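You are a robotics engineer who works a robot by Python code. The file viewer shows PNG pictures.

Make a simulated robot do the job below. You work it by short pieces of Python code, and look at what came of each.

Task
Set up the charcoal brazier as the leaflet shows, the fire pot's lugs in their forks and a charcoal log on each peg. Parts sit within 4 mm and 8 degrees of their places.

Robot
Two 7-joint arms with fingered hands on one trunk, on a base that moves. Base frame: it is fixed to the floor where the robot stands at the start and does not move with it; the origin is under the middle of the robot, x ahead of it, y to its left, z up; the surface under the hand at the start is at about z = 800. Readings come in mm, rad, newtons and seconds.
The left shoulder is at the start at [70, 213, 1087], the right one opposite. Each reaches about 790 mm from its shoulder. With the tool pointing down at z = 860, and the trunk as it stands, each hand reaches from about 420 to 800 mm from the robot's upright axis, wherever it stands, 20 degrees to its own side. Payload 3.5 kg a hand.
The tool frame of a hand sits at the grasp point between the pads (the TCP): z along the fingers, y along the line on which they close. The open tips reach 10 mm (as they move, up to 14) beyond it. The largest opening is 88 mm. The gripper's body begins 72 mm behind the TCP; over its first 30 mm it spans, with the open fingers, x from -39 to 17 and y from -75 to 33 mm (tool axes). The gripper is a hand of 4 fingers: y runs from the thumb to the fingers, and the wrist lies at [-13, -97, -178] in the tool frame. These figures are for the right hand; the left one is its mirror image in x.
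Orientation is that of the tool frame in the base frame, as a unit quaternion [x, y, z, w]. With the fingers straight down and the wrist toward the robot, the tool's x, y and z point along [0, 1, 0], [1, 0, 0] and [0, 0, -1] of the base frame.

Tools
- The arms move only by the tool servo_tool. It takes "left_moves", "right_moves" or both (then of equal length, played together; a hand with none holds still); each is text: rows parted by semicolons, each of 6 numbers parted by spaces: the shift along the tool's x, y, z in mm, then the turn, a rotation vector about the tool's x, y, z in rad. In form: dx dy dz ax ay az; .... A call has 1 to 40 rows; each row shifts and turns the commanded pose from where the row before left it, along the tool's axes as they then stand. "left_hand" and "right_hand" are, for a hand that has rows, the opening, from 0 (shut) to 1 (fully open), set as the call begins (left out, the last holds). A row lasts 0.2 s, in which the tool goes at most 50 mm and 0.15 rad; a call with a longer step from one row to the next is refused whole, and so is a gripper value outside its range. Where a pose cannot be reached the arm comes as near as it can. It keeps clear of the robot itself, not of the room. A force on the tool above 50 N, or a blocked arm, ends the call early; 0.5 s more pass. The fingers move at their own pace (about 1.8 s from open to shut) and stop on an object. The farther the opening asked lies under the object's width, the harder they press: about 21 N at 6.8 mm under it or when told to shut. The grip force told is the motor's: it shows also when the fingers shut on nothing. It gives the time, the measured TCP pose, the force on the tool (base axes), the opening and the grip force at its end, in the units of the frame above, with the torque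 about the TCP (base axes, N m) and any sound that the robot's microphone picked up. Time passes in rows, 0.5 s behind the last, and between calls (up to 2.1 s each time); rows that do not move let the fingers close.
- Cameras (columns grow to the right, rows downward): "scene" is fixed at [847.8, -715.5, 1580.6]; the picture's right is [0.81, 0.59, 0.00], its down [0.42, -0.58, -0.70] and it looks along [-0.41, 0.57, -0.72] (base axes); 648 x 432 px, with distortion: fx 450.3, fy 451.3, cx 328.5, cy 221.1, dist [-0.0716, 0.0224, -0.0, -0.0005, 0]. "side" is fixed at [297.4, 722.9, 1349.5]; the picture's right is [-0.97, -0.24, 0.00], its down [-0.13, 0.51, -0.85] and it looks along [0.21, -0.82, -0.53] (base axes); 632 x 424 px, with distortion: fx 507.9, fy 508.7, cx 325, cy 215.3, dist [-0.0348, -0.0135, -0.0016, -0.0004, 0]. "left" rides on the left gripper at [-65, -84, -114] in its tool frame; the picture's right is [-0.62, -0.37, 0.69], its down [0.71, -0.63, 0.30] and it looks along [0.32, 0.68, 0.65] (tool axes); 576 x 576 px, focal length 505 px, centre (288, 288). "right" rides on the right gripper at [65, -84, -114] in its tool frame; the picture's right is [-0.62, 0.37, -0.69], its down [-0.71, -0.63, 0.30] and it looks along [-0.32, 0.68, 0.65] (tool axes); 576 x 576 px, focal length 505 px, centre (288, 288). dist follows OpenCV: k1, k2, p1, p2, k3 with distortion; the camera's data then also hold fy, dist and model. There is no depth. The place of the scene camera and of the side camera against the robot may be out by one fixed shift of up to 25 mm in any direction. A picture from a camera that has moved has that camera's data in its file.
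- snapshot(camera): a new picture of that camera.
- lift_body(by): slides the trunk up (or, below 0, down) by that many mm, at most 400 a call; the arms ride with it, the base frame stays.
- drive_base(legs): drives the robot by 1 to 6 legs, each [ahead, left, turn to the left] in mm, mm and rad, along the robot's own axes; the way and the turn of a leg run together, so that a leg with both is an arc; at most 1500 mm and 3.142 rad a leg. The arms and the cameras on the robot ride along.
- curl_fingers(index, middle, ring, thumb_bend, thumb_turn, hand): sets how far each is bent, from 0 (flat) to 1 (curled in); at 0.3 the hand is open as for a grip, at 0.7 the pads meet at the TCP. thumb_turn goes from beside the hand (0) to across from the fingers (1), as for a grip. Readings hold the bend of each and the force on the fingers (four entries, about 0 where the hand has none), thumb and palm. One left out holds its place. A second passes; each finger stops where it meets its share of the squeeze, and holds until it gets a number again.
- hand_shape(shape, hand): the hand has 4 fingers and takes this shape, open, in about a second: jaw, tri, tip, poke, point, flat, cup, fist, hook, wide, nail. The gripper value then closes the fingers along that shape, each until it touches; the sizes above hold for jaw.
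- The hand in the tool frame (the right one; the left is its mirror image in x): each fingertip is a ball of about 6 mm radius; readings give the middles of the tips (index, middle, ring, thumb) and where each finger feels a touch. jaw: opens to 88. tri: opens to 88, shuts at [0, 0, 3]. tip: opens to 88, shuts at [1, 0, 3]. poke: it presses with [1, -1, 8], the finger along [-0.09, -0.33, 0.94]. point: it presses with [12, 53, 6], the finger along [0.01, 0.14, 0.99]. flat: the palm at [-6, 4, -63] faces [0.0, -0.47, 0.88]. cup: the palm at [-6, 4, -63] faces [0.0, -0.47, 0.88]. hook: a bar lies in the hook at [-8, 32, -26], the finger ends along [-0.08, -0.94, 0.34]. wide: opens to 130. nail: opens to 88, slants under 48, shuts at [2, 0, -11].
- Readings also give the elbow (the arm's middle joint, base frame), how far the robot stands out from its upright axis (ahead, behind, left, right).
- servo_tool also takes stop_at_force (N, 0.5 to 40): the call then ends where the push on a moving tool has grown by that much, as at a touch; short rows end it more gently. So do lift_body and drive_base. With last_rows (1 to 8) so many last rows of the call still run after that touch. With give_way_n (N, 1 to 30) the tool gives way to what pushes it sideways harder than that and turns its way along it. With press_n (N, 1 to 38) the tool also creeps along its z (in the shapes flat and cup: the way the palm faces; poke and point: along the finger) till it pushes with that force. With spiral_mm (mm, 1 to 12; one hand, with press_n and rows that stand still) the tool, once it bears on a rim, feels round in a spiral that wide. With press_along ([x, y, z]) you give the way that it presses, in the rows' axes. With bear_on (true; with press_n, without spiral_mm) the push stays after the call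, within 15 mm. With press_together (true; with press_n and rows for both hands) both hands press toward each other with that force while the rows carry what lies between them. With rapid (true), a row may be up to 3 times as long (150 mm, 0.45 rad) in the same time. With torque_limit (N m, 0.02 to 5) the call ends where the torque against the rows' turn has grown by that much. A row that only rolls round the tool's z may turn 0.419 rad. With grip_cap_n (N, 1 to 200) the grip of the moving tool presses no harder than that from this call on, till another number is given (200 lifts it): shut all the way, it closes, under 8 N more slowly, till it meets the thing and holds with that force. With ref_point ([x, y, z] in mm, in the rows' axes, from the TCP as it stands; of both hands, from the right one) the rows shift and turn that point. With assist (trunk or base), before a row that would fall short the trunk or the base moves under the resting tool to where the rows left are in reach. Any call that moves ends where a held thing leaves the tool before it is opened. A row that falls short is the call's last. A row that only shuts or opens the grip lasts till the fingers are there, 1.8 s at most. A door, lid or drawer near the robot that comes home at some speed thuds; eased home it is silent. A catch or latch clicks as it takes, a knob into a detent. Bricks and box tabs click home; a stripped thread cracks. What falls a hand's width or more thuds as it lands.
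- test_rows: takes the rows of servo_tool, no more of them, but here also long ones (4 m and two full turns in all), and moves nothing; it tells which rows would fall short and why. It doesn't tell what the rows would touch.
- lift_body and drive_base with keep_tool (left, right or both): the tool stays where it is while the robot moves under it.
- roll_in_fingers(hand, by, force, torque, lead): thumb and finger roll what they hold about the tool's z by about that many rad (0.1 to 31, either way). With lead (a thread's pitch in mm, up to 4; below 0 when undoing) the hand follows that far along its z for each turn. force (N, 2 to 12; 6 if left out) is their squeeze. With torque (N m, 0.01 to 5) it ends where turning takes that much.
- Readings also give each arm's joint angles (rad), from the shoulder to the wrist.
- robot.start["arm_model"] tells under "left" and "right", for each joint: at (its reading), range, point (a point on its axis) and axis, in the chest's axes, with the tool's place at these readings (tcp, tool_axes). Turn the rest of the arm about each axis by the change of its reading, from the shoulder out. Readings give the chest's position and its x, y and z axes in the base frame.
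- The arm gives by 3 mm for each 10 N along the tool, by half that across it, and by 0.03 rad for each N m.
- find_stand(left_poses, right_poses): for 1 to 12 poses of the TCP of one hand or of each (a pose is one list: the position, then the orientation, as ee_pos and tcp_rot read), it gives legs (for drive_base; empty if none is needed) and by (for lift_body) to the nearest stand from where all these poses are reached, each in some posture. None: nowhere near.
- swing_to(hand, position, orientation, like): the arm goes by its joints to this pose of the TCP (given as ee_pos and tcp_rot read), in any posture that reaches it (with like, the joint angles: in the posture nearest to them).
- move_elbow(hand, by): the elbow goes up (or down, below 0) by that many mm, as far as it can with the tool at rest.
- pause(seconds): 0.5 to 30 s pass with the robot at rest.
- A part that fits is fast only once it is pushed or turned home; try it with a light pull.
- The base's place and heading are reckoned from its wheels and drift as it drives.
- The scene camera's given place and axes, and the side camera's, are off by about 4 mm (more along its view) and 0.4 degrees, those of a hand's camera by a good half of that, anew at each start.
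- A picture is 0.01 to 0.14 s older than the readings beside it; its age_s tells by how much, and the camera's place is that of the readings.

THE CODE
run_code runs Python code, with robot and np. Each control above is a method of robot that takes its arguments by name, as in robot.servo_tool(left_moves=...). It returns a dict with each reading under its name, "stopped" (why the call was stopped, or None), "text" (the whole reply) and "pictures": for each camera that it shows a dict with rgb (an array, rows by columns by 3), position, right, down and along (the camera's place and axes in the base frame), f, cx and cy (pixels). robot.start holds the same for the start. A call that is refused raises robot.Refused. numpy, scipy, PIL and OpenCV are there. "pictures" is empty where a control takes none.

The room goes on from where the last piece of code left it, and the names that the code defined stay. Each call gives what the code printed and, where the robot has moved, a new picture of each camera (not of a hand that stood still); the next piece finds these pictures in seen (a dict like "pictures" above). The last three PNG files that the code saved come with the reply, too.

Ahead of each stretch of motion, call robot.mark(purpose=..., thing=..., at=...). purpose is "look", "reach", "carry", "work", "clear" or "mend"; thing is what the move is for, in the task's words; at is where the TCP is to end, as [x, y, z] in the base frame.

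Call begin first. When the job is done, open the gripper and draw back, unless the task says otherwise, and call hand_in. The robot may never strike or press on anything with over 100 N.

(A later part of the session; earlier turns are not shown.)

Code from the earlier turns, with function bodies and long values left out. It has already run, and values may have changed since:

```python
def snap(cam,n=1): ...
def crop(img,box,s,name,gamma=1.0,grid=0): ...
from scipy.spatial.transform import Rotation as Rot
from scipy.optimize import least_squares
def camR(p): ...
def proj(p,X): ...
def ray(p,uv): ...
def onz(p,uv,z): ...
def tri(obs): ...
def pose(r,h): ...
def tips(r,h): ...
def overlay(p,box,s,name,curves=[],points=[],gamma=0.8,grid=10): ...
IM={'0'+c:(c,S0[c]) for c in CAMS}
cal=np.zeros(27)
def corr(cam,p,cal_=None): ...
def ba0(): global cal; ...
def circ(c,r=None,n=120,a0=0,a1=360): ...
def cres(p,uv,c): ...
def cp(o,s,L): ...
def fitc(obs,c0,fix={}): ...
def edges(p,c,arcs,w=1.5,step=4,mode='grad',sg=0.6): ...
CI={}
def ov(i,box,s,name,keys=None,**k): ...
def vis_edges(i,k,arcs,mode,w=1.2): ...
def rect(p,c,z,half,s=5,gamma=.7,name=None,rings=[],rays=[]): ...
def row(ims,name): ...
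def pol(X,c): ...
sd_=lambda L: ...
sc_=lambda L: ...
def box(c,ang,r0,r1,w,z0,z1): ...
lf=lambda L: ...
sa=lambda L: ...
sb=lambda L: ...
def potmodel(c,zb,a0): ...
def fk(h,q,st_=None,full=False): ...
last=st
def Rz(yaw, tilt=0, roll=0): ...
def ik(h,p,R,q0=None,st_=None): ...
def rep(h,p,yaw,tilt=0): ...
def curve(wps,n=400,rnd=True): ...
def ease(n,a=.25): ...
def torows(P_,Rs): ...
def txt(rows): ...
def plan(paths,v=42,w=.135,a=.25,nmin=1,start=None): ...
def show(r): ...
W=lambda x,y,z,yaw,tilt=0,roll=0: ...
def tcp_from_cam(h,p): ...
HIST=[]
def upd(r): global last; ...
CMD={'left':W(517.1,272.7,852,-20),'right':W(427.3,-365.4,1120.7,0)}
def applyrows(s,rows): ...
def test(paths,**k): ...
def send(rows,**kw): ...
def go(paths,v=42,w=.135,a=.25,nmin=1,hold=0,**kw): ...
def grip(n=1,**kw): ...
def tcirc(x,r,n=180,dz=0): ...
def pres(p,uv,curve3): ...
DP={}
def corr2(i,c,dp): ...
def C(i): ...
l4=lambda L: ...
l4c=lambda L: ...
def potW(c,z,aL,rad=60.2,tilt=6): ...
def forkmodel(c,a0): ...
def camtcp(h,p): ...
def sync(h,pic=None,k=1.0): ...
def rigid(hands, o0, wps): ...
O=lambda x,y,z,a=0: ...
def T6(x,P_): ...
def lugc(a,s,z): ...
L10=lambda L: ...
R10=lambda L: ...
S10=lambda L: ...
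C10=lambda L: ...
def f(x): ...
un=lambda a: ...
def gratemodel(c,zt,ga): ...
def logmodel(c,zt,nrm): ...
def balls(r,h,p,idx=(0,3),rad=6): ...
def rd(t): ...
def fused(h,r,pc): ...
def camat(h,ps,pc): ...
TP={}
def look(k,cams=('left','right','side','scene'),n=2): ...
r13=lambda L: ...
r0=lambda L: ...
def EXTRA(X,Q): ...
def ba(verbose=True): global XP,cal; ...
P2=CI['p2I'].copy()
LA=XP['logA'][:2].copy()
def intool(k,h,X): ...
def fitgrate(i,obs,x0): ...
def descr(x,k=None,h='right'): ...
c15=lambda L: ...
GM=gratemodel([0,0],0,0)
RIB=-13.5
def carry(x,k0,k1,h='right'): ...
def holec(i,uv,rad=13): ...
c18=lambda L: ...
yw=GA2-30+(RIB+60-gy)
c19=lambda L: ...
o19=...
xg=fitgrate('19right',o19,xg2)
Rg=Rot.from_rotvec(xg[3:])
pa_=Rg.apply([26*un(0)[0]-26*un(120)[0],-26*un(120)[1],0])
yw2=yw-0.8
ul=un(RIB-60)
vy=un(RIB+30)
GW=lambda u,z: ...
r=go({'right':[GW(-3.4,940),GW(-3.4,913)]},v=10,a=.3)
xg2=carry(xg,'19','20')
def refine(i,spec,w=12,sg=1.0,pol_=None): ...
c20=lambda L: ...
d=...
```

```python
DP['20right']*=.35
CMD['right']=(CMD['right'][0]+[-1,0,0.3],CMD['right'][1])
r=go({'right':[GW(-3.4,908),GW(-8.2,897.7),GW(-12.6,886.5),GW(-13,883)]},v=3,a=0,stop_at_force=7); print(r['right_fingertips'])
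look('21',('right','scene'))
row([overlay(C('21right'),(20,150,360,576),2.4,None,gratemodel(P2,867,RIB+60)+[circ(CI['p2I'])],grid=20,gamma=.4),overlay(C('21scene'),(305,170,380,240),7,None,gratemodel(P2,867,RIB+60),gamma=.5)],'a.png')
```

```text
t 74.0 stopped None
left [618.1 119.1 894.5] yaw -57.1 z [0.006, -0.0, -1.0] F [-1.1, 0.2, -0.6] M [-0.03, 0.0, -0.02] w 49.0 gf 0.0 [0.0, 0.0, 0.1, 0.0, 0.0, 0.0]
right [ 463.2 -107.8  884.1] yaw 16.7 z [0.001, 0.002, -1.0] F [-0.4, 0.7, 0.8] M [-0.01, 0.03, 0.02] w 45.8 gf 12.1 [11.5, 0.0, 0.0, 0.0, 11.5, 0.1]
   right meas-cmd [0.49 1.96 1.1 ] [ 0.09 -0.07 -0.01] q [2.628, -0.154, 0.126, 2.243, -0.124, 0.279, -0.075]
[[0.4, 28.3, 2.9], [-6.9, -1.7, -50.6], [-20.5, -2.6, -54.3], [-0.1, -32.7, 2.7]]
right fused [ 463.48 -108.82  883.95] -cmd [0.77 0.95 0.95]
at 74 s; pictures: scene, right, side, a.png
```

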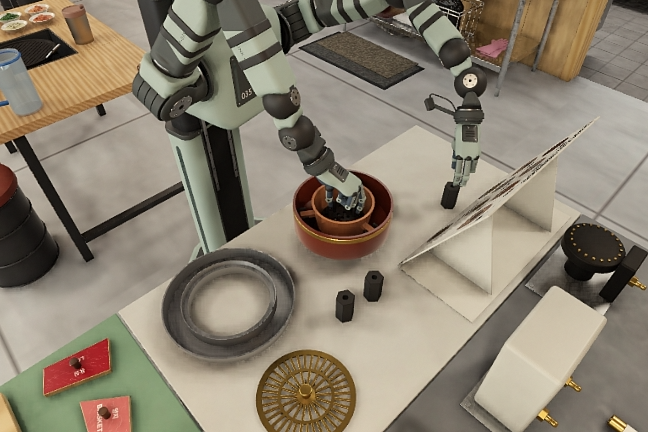

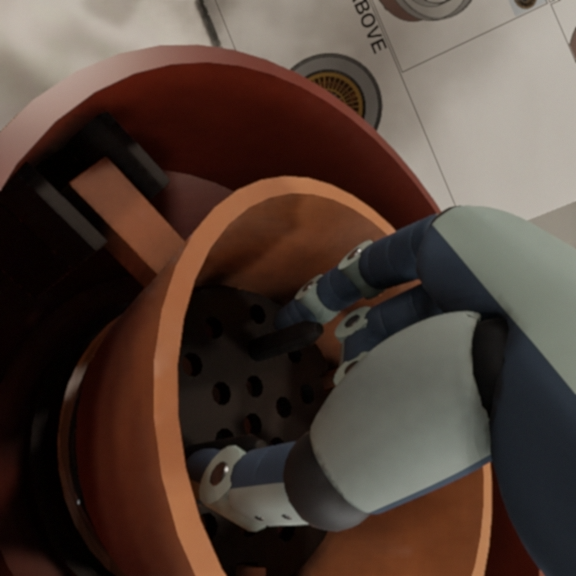

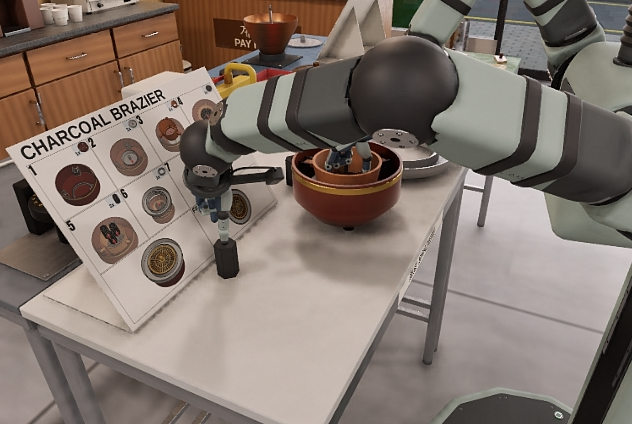

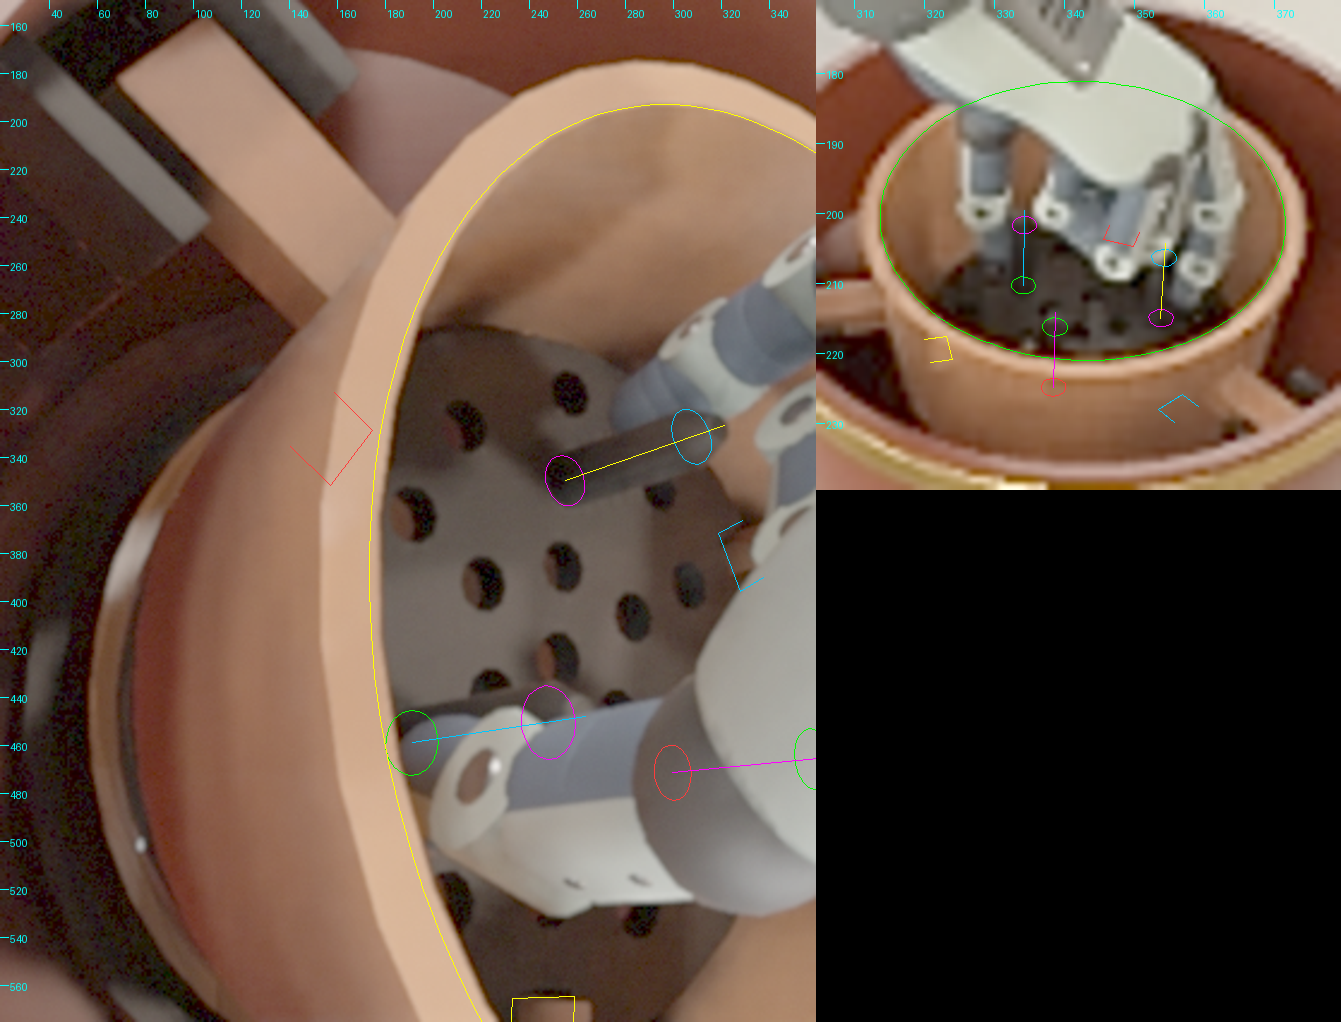

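```python
robot.mark(purpose='clear',thing='grate',at=[470,-125,965])
r=grip(right_hand=0.66); print(r['right_fingertips'])
CMD['left']=(np.mean([pose(x,'left')[0] for x in HIST[-8:]],0),CMD['left'][1]); print(CMD['left'][0])
p0=CMD['right'][0]
r=go({'right':[(p0+[0,0,45],CMD['right'][1]),W(478,-130,962,14)],'left':[W(*LA,875,-57.5),W(*LA,851.5,-57.5)]},v=14,a=.3)
look('22')
row([overlay(C('22right'),(0,240,300,576),2.4,None,gratemodel(P2,867,RIB+60)+[circ(CI['p2I'])],grid=20,gamma=.4),overlay(C('22left'),(220,260,480,520),2.5,None,logmodel(LA,860.5,2.5),gamma=.5,grid=20)],'a.png')
print(intool('22','left',[*LA,849]))
```

```text
t 75.5 stopped None
left [618.5 118.9 894.1] yaw -57.1 z [0.006, 0.002, -1.0] F [-0.4, 0.1, -0.2] M [0.02, -0.03, 0.01] w 49.0 gf 0.2 [0.1, 0.0, 0.1, 0.1, 0.0, 0.0]
right [ 463.2 -109.3  882.6] yaw 16.7 z [-0.002, 0.001, -1.0] F [0.0, -0.6, 0.4] M [0.03, 0.01, 0.01] w 58.0 gf 0.0 [0.0, 0.0, 0.0, 0.0, 0.1, 0.0]
   right meas-cmd [ 0.49  0.46 -0.4 ] [ 0.07  0.09 -0.01] q [2.623, -0.154, 0.126, 2.243, -0.124, 0.283, -0.075]
[[-0.3, 34.6, 3.1], [-6.7, -3.5, -40.7], [-21.6, -4.8, -48.3], [-0.8, -35.5, 3.4]]
[618.59 120.19 894.35]
t 78.6 stopped None
left [616.1 117.5 852.7] yaw -57.1 z [0.006, 0.002, -1.0] F [0.3, -0.3, 0.4] M [0.02, 0.0, 0.02] w 49.0 gf 0.0 [0.0, 0.0, 0.1, 0.1, 0.0, 0.0]
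right [ 477.7 -129.5  961.5] yaw 14.1 z [0.0, 0.0, -1.0] F [0.3, 0.7, -0.3] M [0.0, -0.03, 0.03] w 58.0 gf 0.0 [0.0, 0.0, 0.0, 0.0, 0.0, 0.0]
   right meas-cmd [-0.3  0.5 -0.5] [-0.    0.    0.13] q [2.838, -0.087, 0.087, 2.19, -0.127, 0.007, -0.077]
   left meas-cmd [-0.75 -0.1   1.2 ] [ 0.1  -0.33  0.38] q [1.972, 0.4, 0.674, 1.299, 0.199, -0.471, -1.293]
left fused [616.5  117.58 851.75] -cmd [-0.35 -0.03  0.25]
right fused [ 477.81 -130.18  961.16] -cmd [-0.19 -0.18 -0.84]
[0.3  0.16 2.75]
at 79 s; pictures: scene, right, left, side, a.png
```

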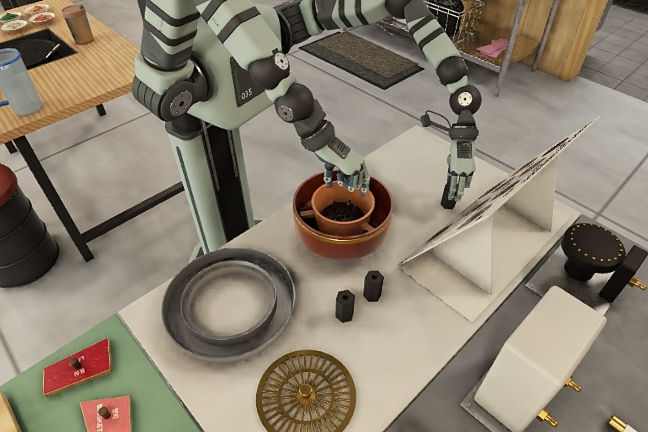

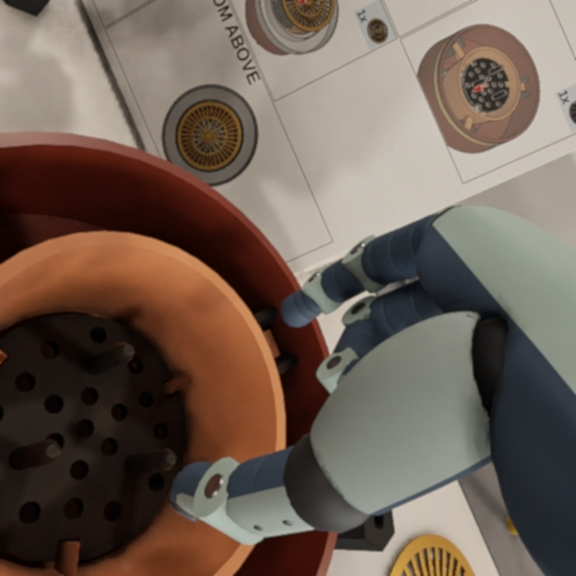

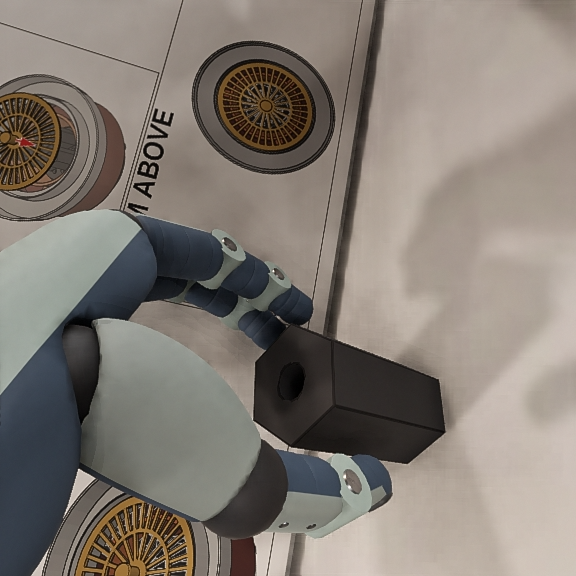

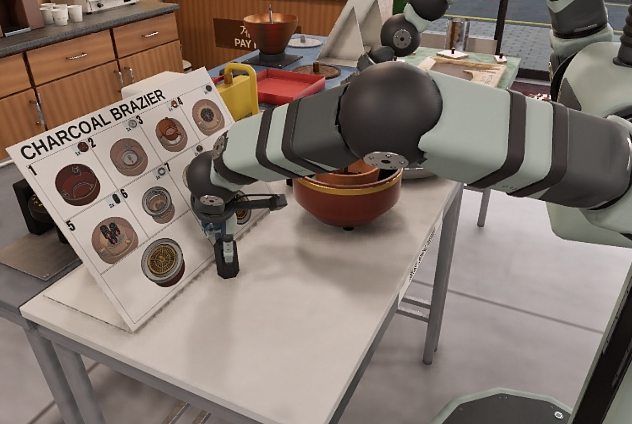

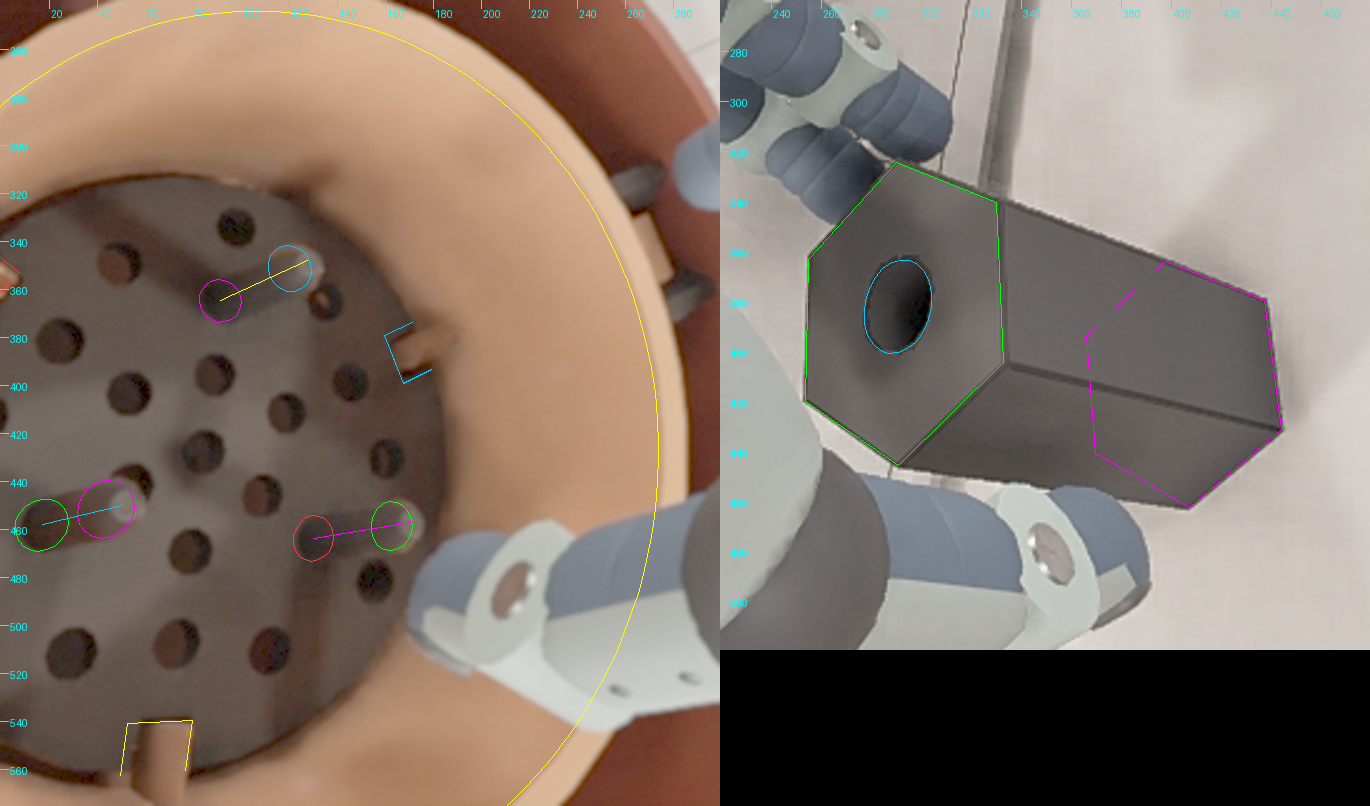

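```python
c22=lambda L:cp((0,240),2.4,L)
o22={k:c22(v) for k,v in {'h7':(236,227),'h1':(118,263),'h0':(60,341),'c':(203,452),'h6':(286,412),'h5':(350,382),'i0':(129,393),'h8':(386,458),'h4':(71,654)}.items()}
del o22['h4']
xg=fitgrate('22right',o22,np.r_[P2[:2],867,0,0,np.radians(RIB+60)]); descr(xg)
GC=(xg[:2]+P2[:2])/2; GAf=np.degrees(xg[5]); PEG=[GC+26*un(GAf+120*k) for k in range(3)]; print(PEG)
LC=XP['logC'][:2].copy(); LB=XP['logB'][:2].copy()
r=upd(robot.hand_shape(shape='tri',hand='right'))
robot.mark(purpose='reach',thing='charcoal log',at=[*LA.tolist(),851.5])
r=grip(left_hand=0.0,grip_cap_n=8); print(r['left_fingertips'])
pp={'left':[W(LA[0]-2,LA[1]-1,900,-57.5),W(575,50,978,-52),W(505,-70,990,-45),W(*PEG[0],975,GAf-90)],'right':[W(520,-215,965,18),W(LC[0]-4,LC[1]+4,925,21),W(*LC,885,21)]}
test(pp)
if 22<r['left_grip_width']<36:
    robot.mark(purpose='carry',thing='charcoal log',at=[*PEG[0].tolist(),975])
    r=go(pp,v=30,a=.3,hold=1,right_hand=0.56); print(r['left_fingertips'])
look('23')
crop(IM['23left'][1]['rgb'],(220,230,576,576),3,'a.png',.45,20)
```

```text
rms 0.21773566330223146
centre [ 466.61 -122.92  866.5 ] tilt 0.4 low side heading -173.1 yaw 46.4
[array([ 484.14, -103.82]), array([ 440.94, -116.56]), array([ 473.57, -147.6 ])]
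t 79.5 stopped None
left [616.3 117.4 852.6] yaw -57.1 z [0.006, 0.002, -1.0] F [0.2, 0.6, 0.1] M [-0.01, -0.02, 0.03] w 49.0 gf 0.0 [0.0, 0.0, 0.1, 0.0, 0.0, 0.1]
right [ 477.7 -129.5  961.5] yaw 14.1 z [0.0, 0.0, -1.0] F [0.0, 0.9, 0.8] M [-0.01, 0.02, -0.03] w 78.8 gf 0.0 [0.1, 0.0, 0.0, 0.0, 0.0, 0.0]
t 81.2 stopped None
left [616.4 117.5 852.4] yaw -57.1 z [0.006, 0.002, -1.0] F [0.2, 0.4, -0.6] M [0.0, 0.03, 0.01] w 28.2 gf 8.0 [4.2, 3.6, 0.0, 0.0, 7.7, 0.1]
right [ 477.8 -129.5  961.4] yaw 14.1 z [0.0, 0.0, -1.0] F [0.2, -0.9, 0.5] M [0.0, -0.01, -0.01] w 87.0 gf 0.0 [0.0, 0.1, 0.0, 0.0, 0.0, 0.0]
   left meas-cmd [-0.45 -0.1   0.9 ] [ 0.1  -0.33  0.38] q [1.97, 0.398, 0.674, 1.295, 0.199, -0.471, -1.293]
[[-6.8, 19.4, 2.2], [6.9, 19.9, 3.2], [20.3, -6.1, -50.0], [0.2, -20.7, 2.5]]
12 rows: every row is in reach
left fingertips at the last pose, as now bent (base frame): [[493.0, -123.0, 972.0], [503.0, -113.0, 972.0], [494.0, -85.0, 1025.0], [469.0, -90.0, 973.0]]
right fingertips at the last pose, as now bent (base frame): [[627.0, -264.0, 882.0], [634.0, -276.0, 882.0], [587.0, -309.0, 932.0], [538.0, -305.0, 884.0]]
t 86.0 stopped None
left [ 484.7 -104.4  973.2] yaw -43.6 z [0.009, -0.001, -1.0] F [0.1, 0.7, 0.1] M [0.01, 0.04, -0.02] w 26.3 gf 7.6 [3.9, 3.6, 0.0, 0.0, 7.5, 0.1]
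right [ 586.1 -287.9  882.9] yaw 20.6 z [0.003, 0.005, -1.0] F [0.1, -0.4, 0.1] M [0.01, 0.0, 0.01] w 49.7 gf 0.1 [0.1, 0.0, 0.0, 0.0, 0.0, 0.1]
   left meas-cmd [ 0.56 -0.58 -1.8 ] [-0.03 -0.51 -0.02] q [2.34, 0.028, 1.035, 1.695, 0.585, -0.145, -0.496]
   right meas-cmd [ 1.49  0.1  -2.1 ] [ 0.28 -0.19 -0.38] q [2.361, 0.293, -0.182, 1.635, -0.339, -0.161, -0.571]
[[-6.9, 17.9, 3.7], [6.9, 19.9, 3.2], [20.7, -4.2, -55.2], [-0.5, -21.3, 2.7]]
left fused [ 484.92 -103.73  974.09] -cmd [ 0.79  0.09 -0.91]
right fused [ 586.4  -288.4   883.09] -cmd [ 1.8  -0.4  -1.91]
at 86 s; pictures: scene, right, left, side, a.png
```

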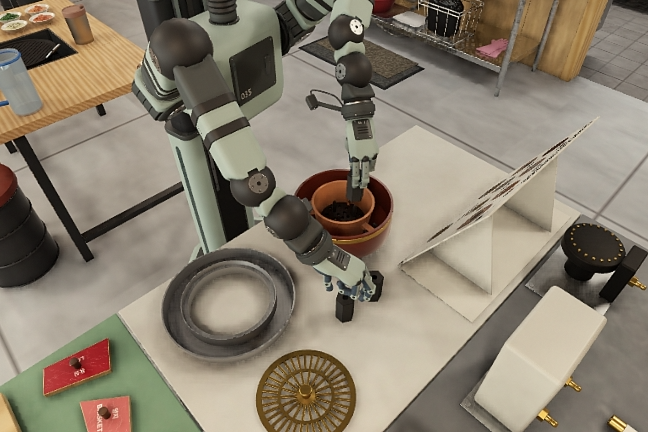

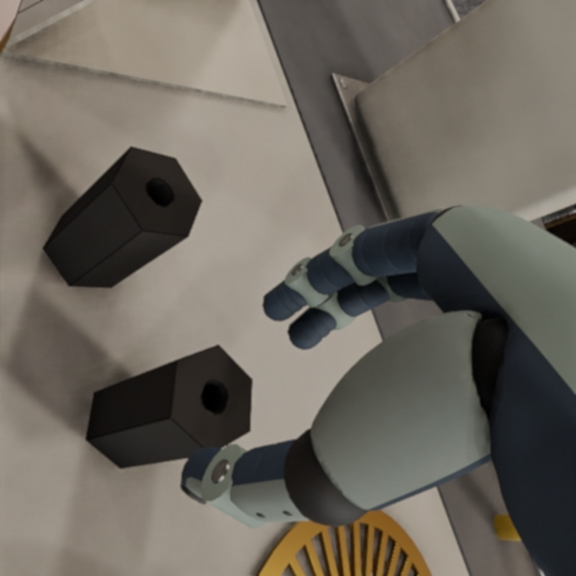

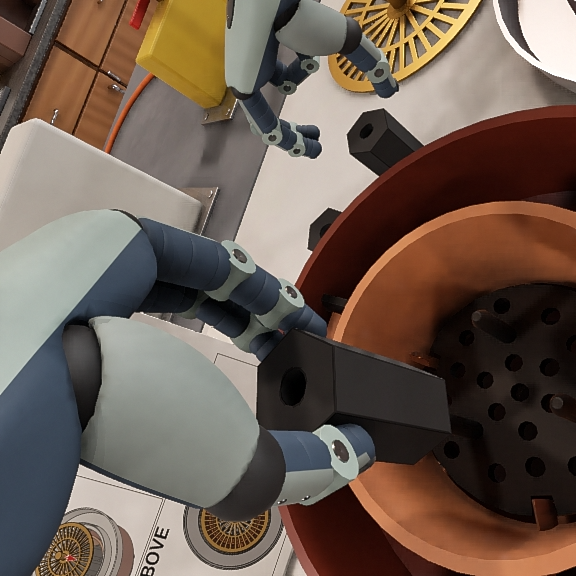

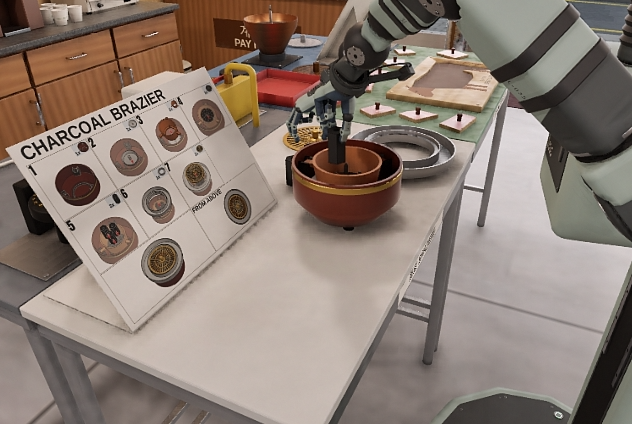

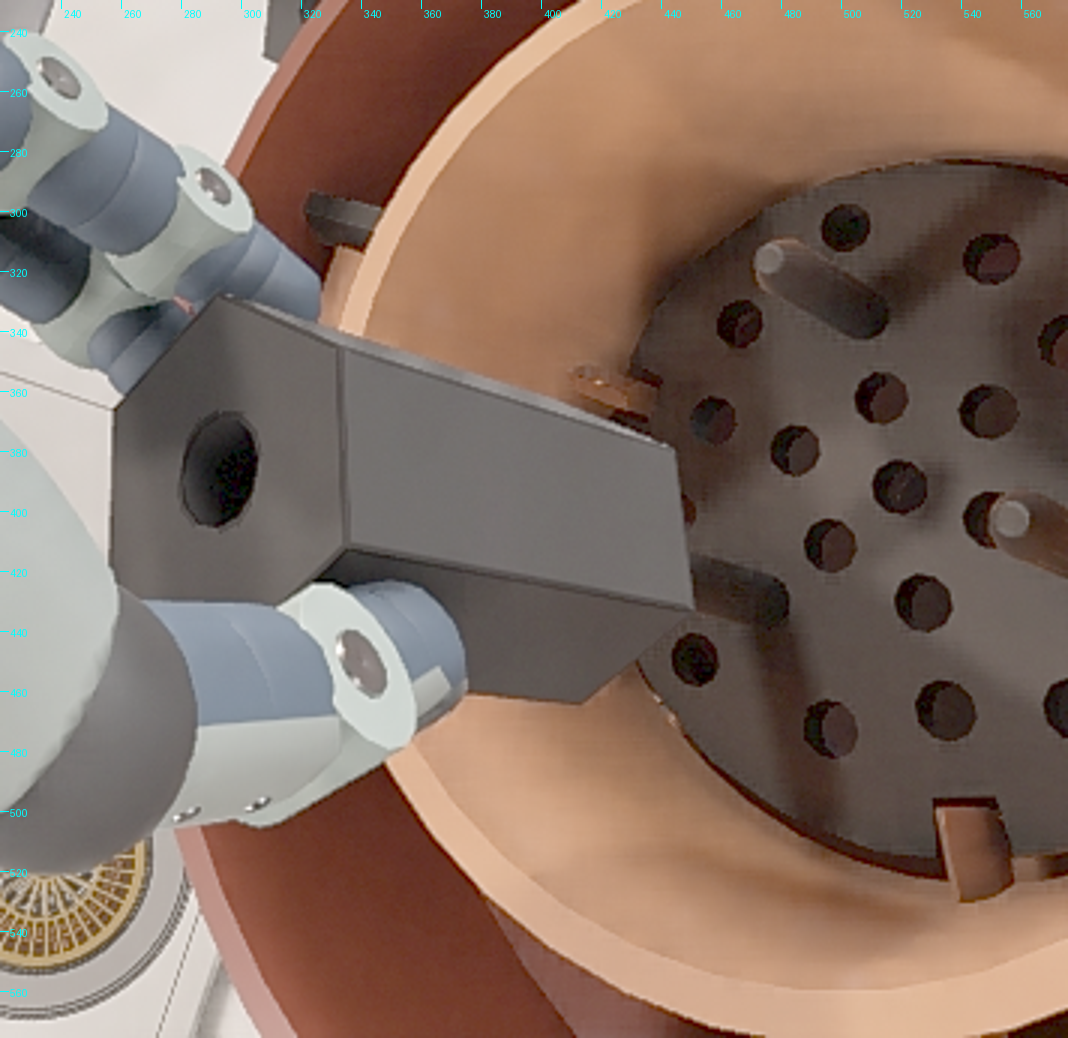

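```python
LV=np.array([[*(18*un(30+60*k)),z] for z in(0,-60) for k in range(6)]+[[0,0,0]])
def fitlog(i,top,bot,hole,x0):
    q=proj(C(i),T6(x0,LV)); ob=[(int(np.argmin(np.linalg.norm(q[:6]-u,axis=1))),u) for u in top]+[(6+int(np.argmin(np.linalg.norm(q[6:12]-u,axis=1))),u) for u in bot]+[(12,hole)]
    s=least_squares(lambda x:np.concatenate([proj(C(i),T6(x,LV[j]))[0]-u for j,u in ob]),x0,x_scale=[1,1,1,.02,.02,.02]); print([j for j,u in ob],'rms',np.sqrt(np.mean(s.fun**2))); return s.x
def fitgrate_auto(i,uvs):
    allh=[np.zeros(3)]+[np.r_[r_*un(a+120*k),0] for k in range(3) for r_,a in((29.9,60),(35,33),(35,87),(40,0),(15.9,60),(15.9,0))]
    x0=np.r_[GC,866.7,0,0,np.radians(GAf)]; q=proj(C(i),T6(x0,np.array(allh)))
    js=[int(np.argmin(np.linalg.norm(q-u,axis=1))) for u in uvs]; H=np.array(allh)[js]
    s=least_squares(lambda x:(proj(C(i),T6(np.r_[x[:3],0,0,x[3]],H))-uvs).ravel(),np.r_[x0[:3],x0[5]],loss='soft_l1'); print('grate',s.x[:3],np.degrees(s.x[3]),'rms',np.sqrt(np.mean(s.fun**2))); return s.x
c23=lambda L:cp((220,230),3,L)
x0=np.r_[TP['23left'][0]+[0,0,8.5],0,0,np.radians(GAf-90)]
xl=fitlog('23left',c23([(222,294),(338,346),(346,545),(109,565),(114,409)]),c23([(674,447),(693,609),(582,703)]),c23((220,468)),x0); descr(xl,'23','left')
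gq=fitgrate_auto('23left',c23([(845,227),(991,258),(739,323),(713,420),(795,449),(900,487),(923,602),(946,710),(831,728),(694,659),(988,410)]))
bot=T6(xl,np.array([0,0,-60.])); pg=gq[:2]+26*un(np.degrees(gq[3])); print('bottom',bot,'peg',pg,'off',pg-bot[:2])
overlay(C('23right'),(30,130,340,480),2.6,'a.png',logmodel(LC,860.5,21)+logmodel(LB,860.5,6),gamma=.5,grid=20)
```

```text
[5, 4, 3, 1, 0, 10, 9, 8, 12] rms 1.2554512852479986
centre [ 484.05 -102.82  982.8 ] tilt 1.9 low side heading 47.2 yaw -46.2
in tool [ 0.11 -1.21 -8.72]
grate [ 466.31 -122.54  867.3 ] 46.49210564985615 rms 0.20799938213842029
bottom [ 482.7  -104.28  922.83] peg [ 484.21 -103.68] off [1.51 0.59]
at 86 s; pictures: a.png
```

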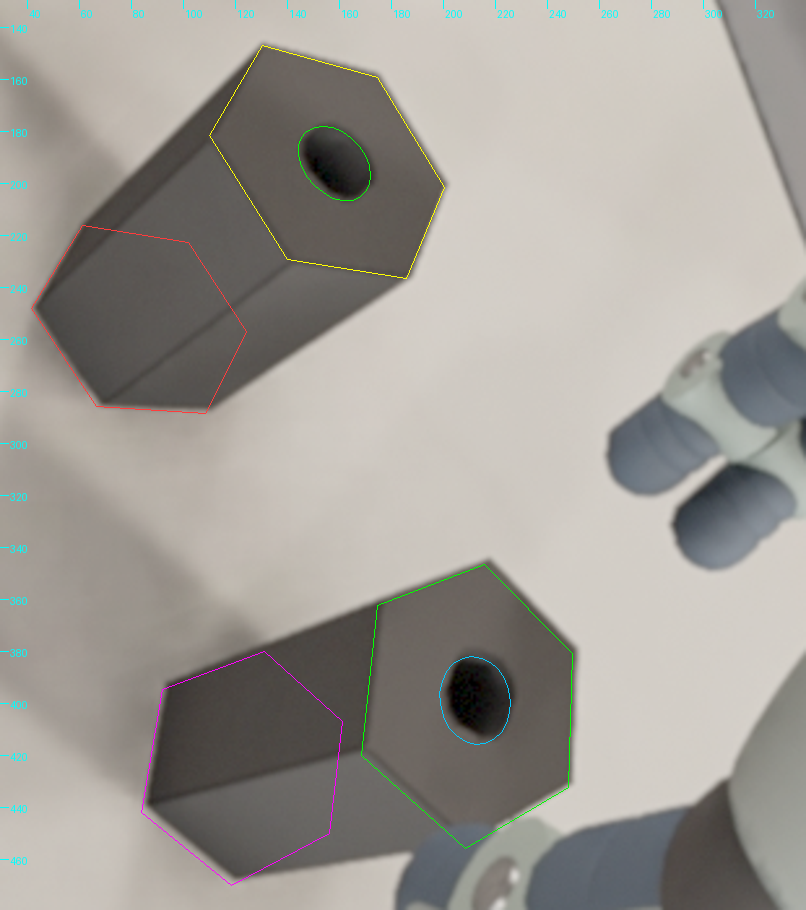

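```python
def padrows(a,n): return np.r_[a,np.zeros((n-len(a),6))]
pl=CMD['left'][0]+[1.1,.3,0]; Rl=Rot.from_euler('z',2.4,degrees=True).as_matrix()@CMD['left'][1]
CMD['right']=(CMD['right'][0]+.8*(TP['23right'][0]-CMD['right'][0]),CMD['right'][1])
ra=plan({'left':[(pl+[0,0,-15],Rl),(pl+[0,0,-61],Rl)]},v=4.8,a=0,start=CMD)['left']
rb=plan({'right':[W(*LC,870,21),W(*LC,851.5,21)]},v=4.8,a=0,start=CMD)['right']
robot.mark(purpose='carry',thing='charcoal log',at=[*PEG[0].tolist(),918])
r=send({'left':ra,'right':padrows(rb,len(ra))},stop_at_force=3); print(r['left_fingertips'])
look('24')
row([overlay(C('24left'),(220,230,576,576),2,None,logmodel(PEG[0],927,GAf-90)+gratemodel(GC,867,GAf),grid=20,gamma=.45),overlay(C('24right'),(100,260,360,520),2.5,None,logmodel(LC,860.5,21),gamma=.5,grid=20)],'a.png')
```

```text
t 89.4 stopped stopped in row 13 (left hand): the force on the tool changed by as much as was asked; the commanded pose now lies on the row's line, as far along as the tool got
left [ 485.  -103.5  918. ] yaw -41.1 z [0.001, 0.003, -1.0] F [-0.2, -0.3, 1.0] M [0.04, -0.04, -0.01] w 26.3 gf 7.7 [4.3, 4.1, 0.0, 0.1, 7.8, 0.1]
right [ 581.9 -287.2  852.8] yaw 20.6 z [0.003, 0.005, -1.0] F [-1.3, -0.2, -0.5] M [0.05, 0.0, 0.01] w 49.7 gf 0.0 [0.0, 0.1, 0.0, 0.0, 0.0, 0.0]
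stopped in row 13 (left hand): the force on the tool changed by as much as was asked; the commanded pose now lies on the row's line, as far along as the tool got
  cmd reset left
  cmd reset right
[[-6.9, 17.9, 3.7], [6.9, 19.9, 3.2], [20.7, -4.2, -55.2], [0.2, -22.3, 2.2]]
left fused [ 485.07 -104.02  917.86] -cmd [ 0.07 -0.52 -0.14]
right fused [ 582.52 -287.52  853.01] -cmd [ 0.62 -0.32  0.21]
at 89 s; pictures: scene, right, left, side, a.png
```

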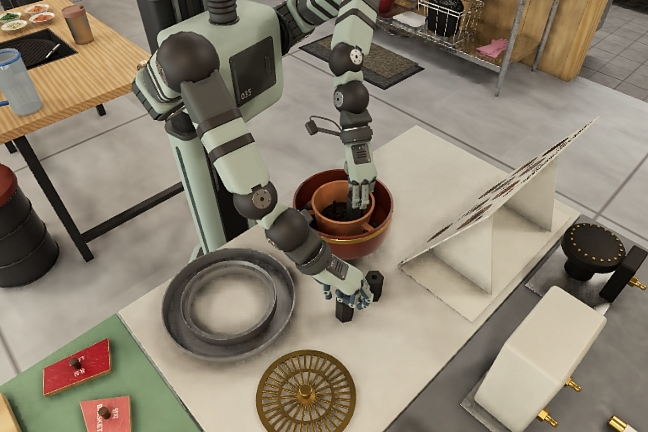

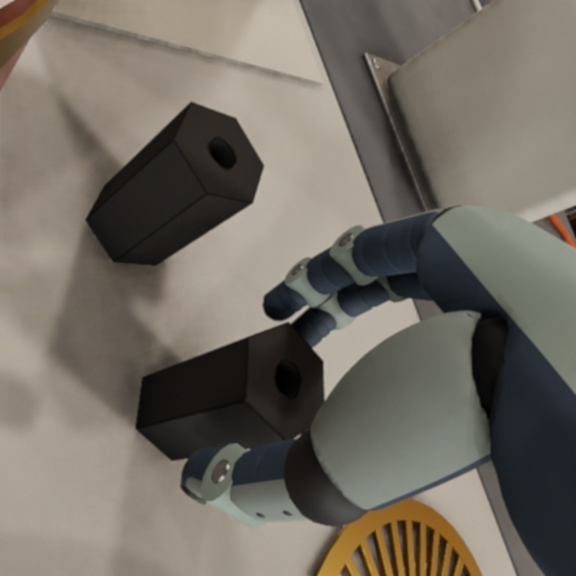

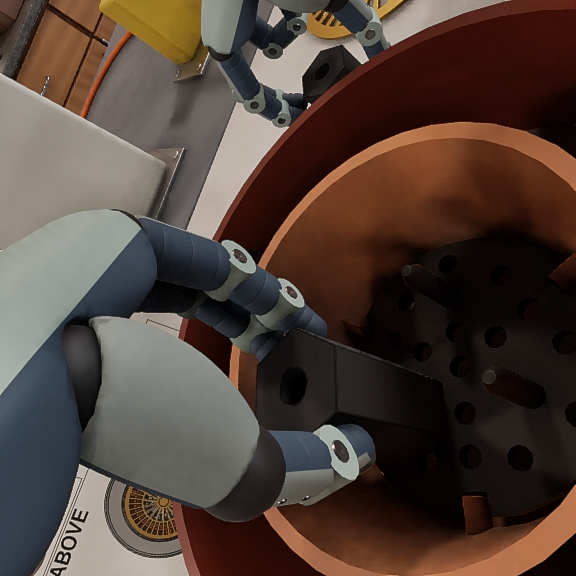

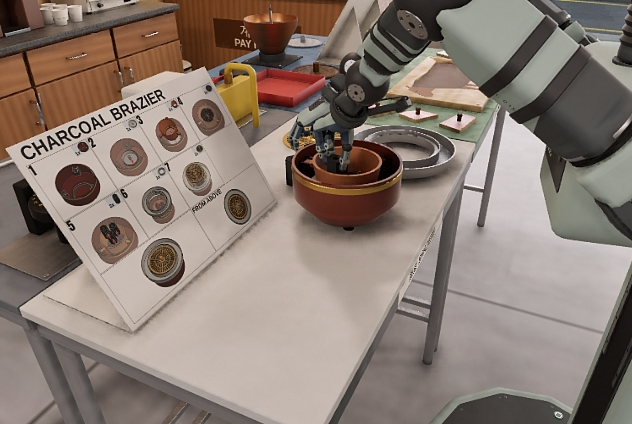

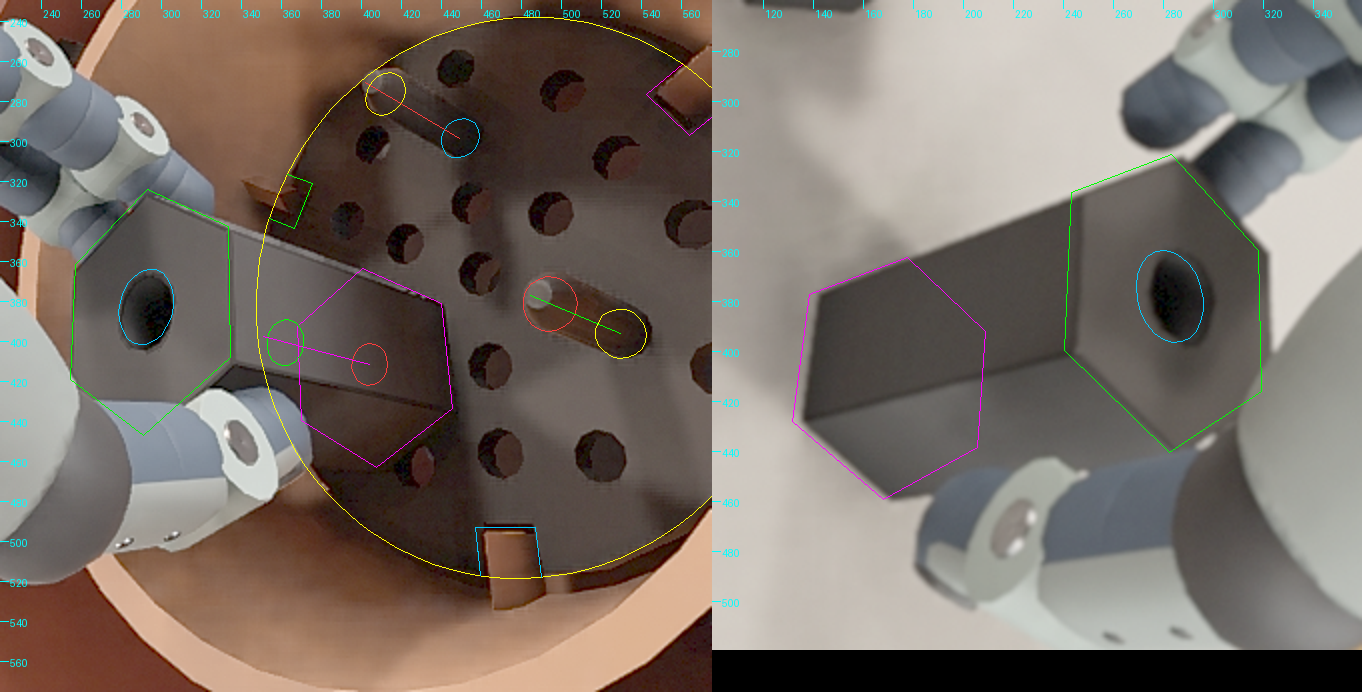

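```python
c24=lambda L:cp((100,260),2.5,np.array(L)-[712,0])
xl=fitlog('24right',c24([(1176,153),(1081,196),(1076,351),(1268,253)]),c24([(818,295),(803,421),(893,499)]),c24((1180,296)),np.r_[LC,860.5,0,0,np.radians(21)]); descr(xl,'24')
d=T6(xl,np.array([0,0,-11.]))-TP['24right'][0]; d[2]=-1; print(d)
rr=np.zeros((3,6)); rr[0,:3]=CMD['right'][1].T@np.clip(d,-2.5,2.5)
robot.mark(purpose='reach',thing='charcoal log',at=[*LC.tolist(),852])
r=send({'left':np.zeros((3,6)),'right':rr},left_hand=0.5,right_hand=0.0,grip_cap_n=8)
print(r['right_fingertips'])
```

```text
[0, 1, 2, 5, 7, 8, 9, 12] rms 0.5749161643711614
centre [ 585.57 -288.64  860.82] tilt 0.1 low side heading -178.4 yaw 21.4
in tool [-2.1  2.5 -7.8]
[ 3.08 -1.12 -1.  ]
t 90.5 stopped None
left [ 485.1 -103.2  917.6] yaw -41.0 z [0.004, 0.002, -1.0] F [-0.3, -0.2, -0.1] M [0.01, -0.04, 0.01] w 39.6 gf 0.2 [0.1, 0.1, 0.0, 0.1, 0.0, 0.0]
right [ 584.3 -287.   851. ] yaw 20.6 z [0.003, 0.005, -1.0] F [0.1, 0.8, 1.0] M [0.03, -0.01, -0.02] w 24.3 gf 3.5 [1.1, 1.8, 0.1, 0.1, 2.7, 0.0]
   left meas-cmd [ 0.1  0.3 -0.4] [-0.06 -0.15  0.1 ] q [2.243, -0.019, 0.976, 1.719, 0.559, -0.005, -0.452]
   right meas-cmd [-0.1   1.32 -0.8 ] [0. 0. 0.] q [2.283, 0.302, -0.168, 1.628, -0.347, -0.094, -0.59]
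[[7.3, 19.5, 3.7], [-7.1, 18.2, 3.1], [-20.5, -6.1, -46.4], [-0.1, -23.4, 2.8]]
at 90 s; pictures: scene, right, left, side
```

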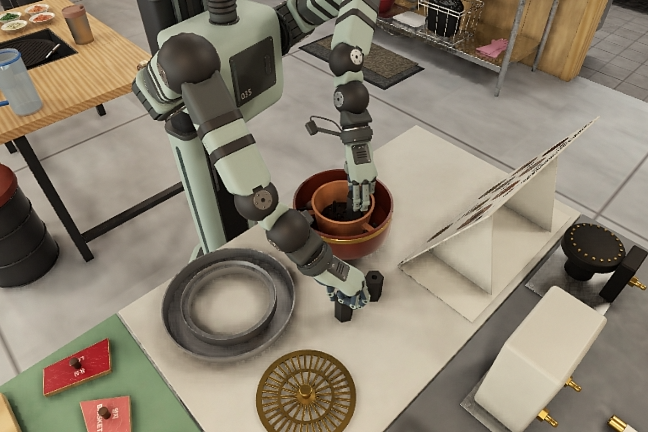

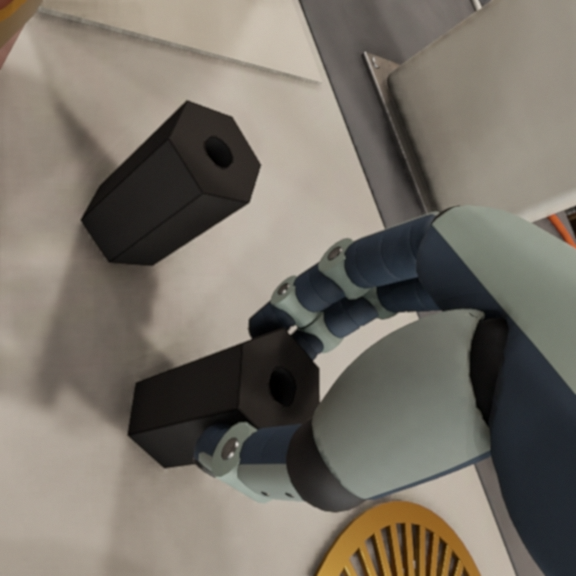

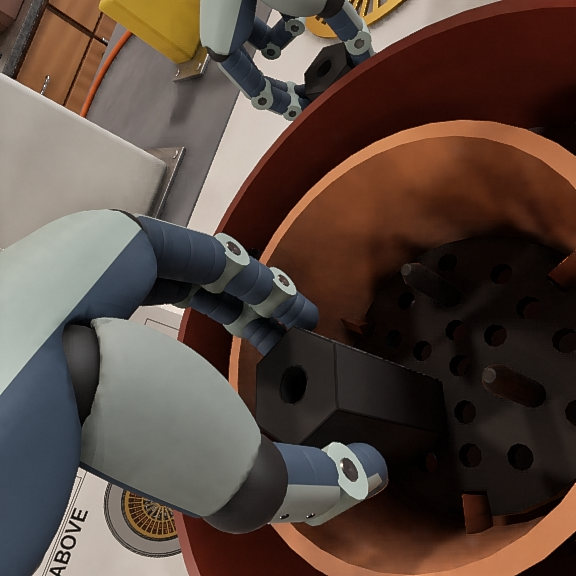

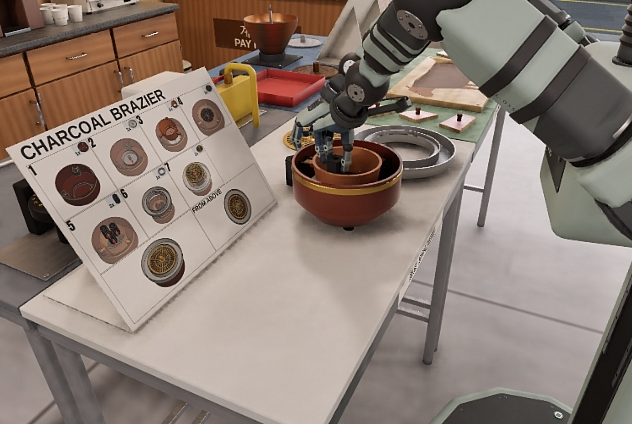

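```python
pl=CMD['left'][0]; pr=CMD['right'][0]
yC=GAf+240+90-360
ra=plan({'left':[(pl+[0,0,45],CMD['left'][1]),W(470,-20,1010,-55),W(445,80,1020,-70)]},v=30,a=.3,start=CMD)['left']
rb=plan({'right':[(pr+[0,0,55],CMD['right'][1]),W(560,-255,980,19),W(495,-175,992,17),W(*PEG[2],975,yC)]},v=30,a=.3,start=CMD)['right']
rb=np.r_[np.zeros((2,6)),rb,np.zeros((1,6))]; n=max(len(ra),len(rb)); print(len(ra),len(rb))
robot.mark(purpose='carry',thing='charcoal log',at=[*PEG[2].tolist(),975])
r=send({'left':padrows(ra,n),'right':padrows(rb,n)}); print(r['right_fingertips'])
look('25')
crop(IM['25right'][1]['rgb'],(0,230,356,576),3,'a.png',.45,20)
```

```text
14 18
t 95.0 stopped None
left [ 445.3   79.5 1019.7] yaw -69.7 z [0.003, -0.004, -1.0] F [0.4, 0.1, 0.6] M [0.04, -0.02, 0.04] w 42.9 gf 0.0 [0.0, 0.0, 0.1, 0.1, 0.0, 0.0]
right [ 475.4 -146.4  973.6] yaw 16.7 z [0.0, 0.0, -1.0] F [-0.1, 0.2, -1.1] M [-0.01, -0.01, 0.0] w 25.8 gf 8.0 [3.5, 3.9, 0.0, 0.0, 7.5, 0.1]
   left meas-cmd [ 0.3 -0.5 -0.3] [-0.21 -0.15  0.28] q [2.559, 0.641, 0.813, 1.983, 0.429, -0.531, -1.171]
   right meas-cmd [ 1.83  1.2  -1.4 ] [0.   0.   0.24] q [2.871, -0.038, 0.03, 2.19, -0.173, -0.042, -0.18]
[[7.2, 19.8, 3.6], [-7.1, 18.2, 3.1], [-21.0, -3.6, -53.7], [0.5, -20.8, 3.4]]
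left fused [ 444.89   79.99 1019.15] -cmd [-0.11 -0.01 -0.85]
right fused [ 475.31 -147.61  973.71] -cmd [ 1.74 -0.01 -1.29]
at 95 s; pictures: scene, right, left, side, a.png
```

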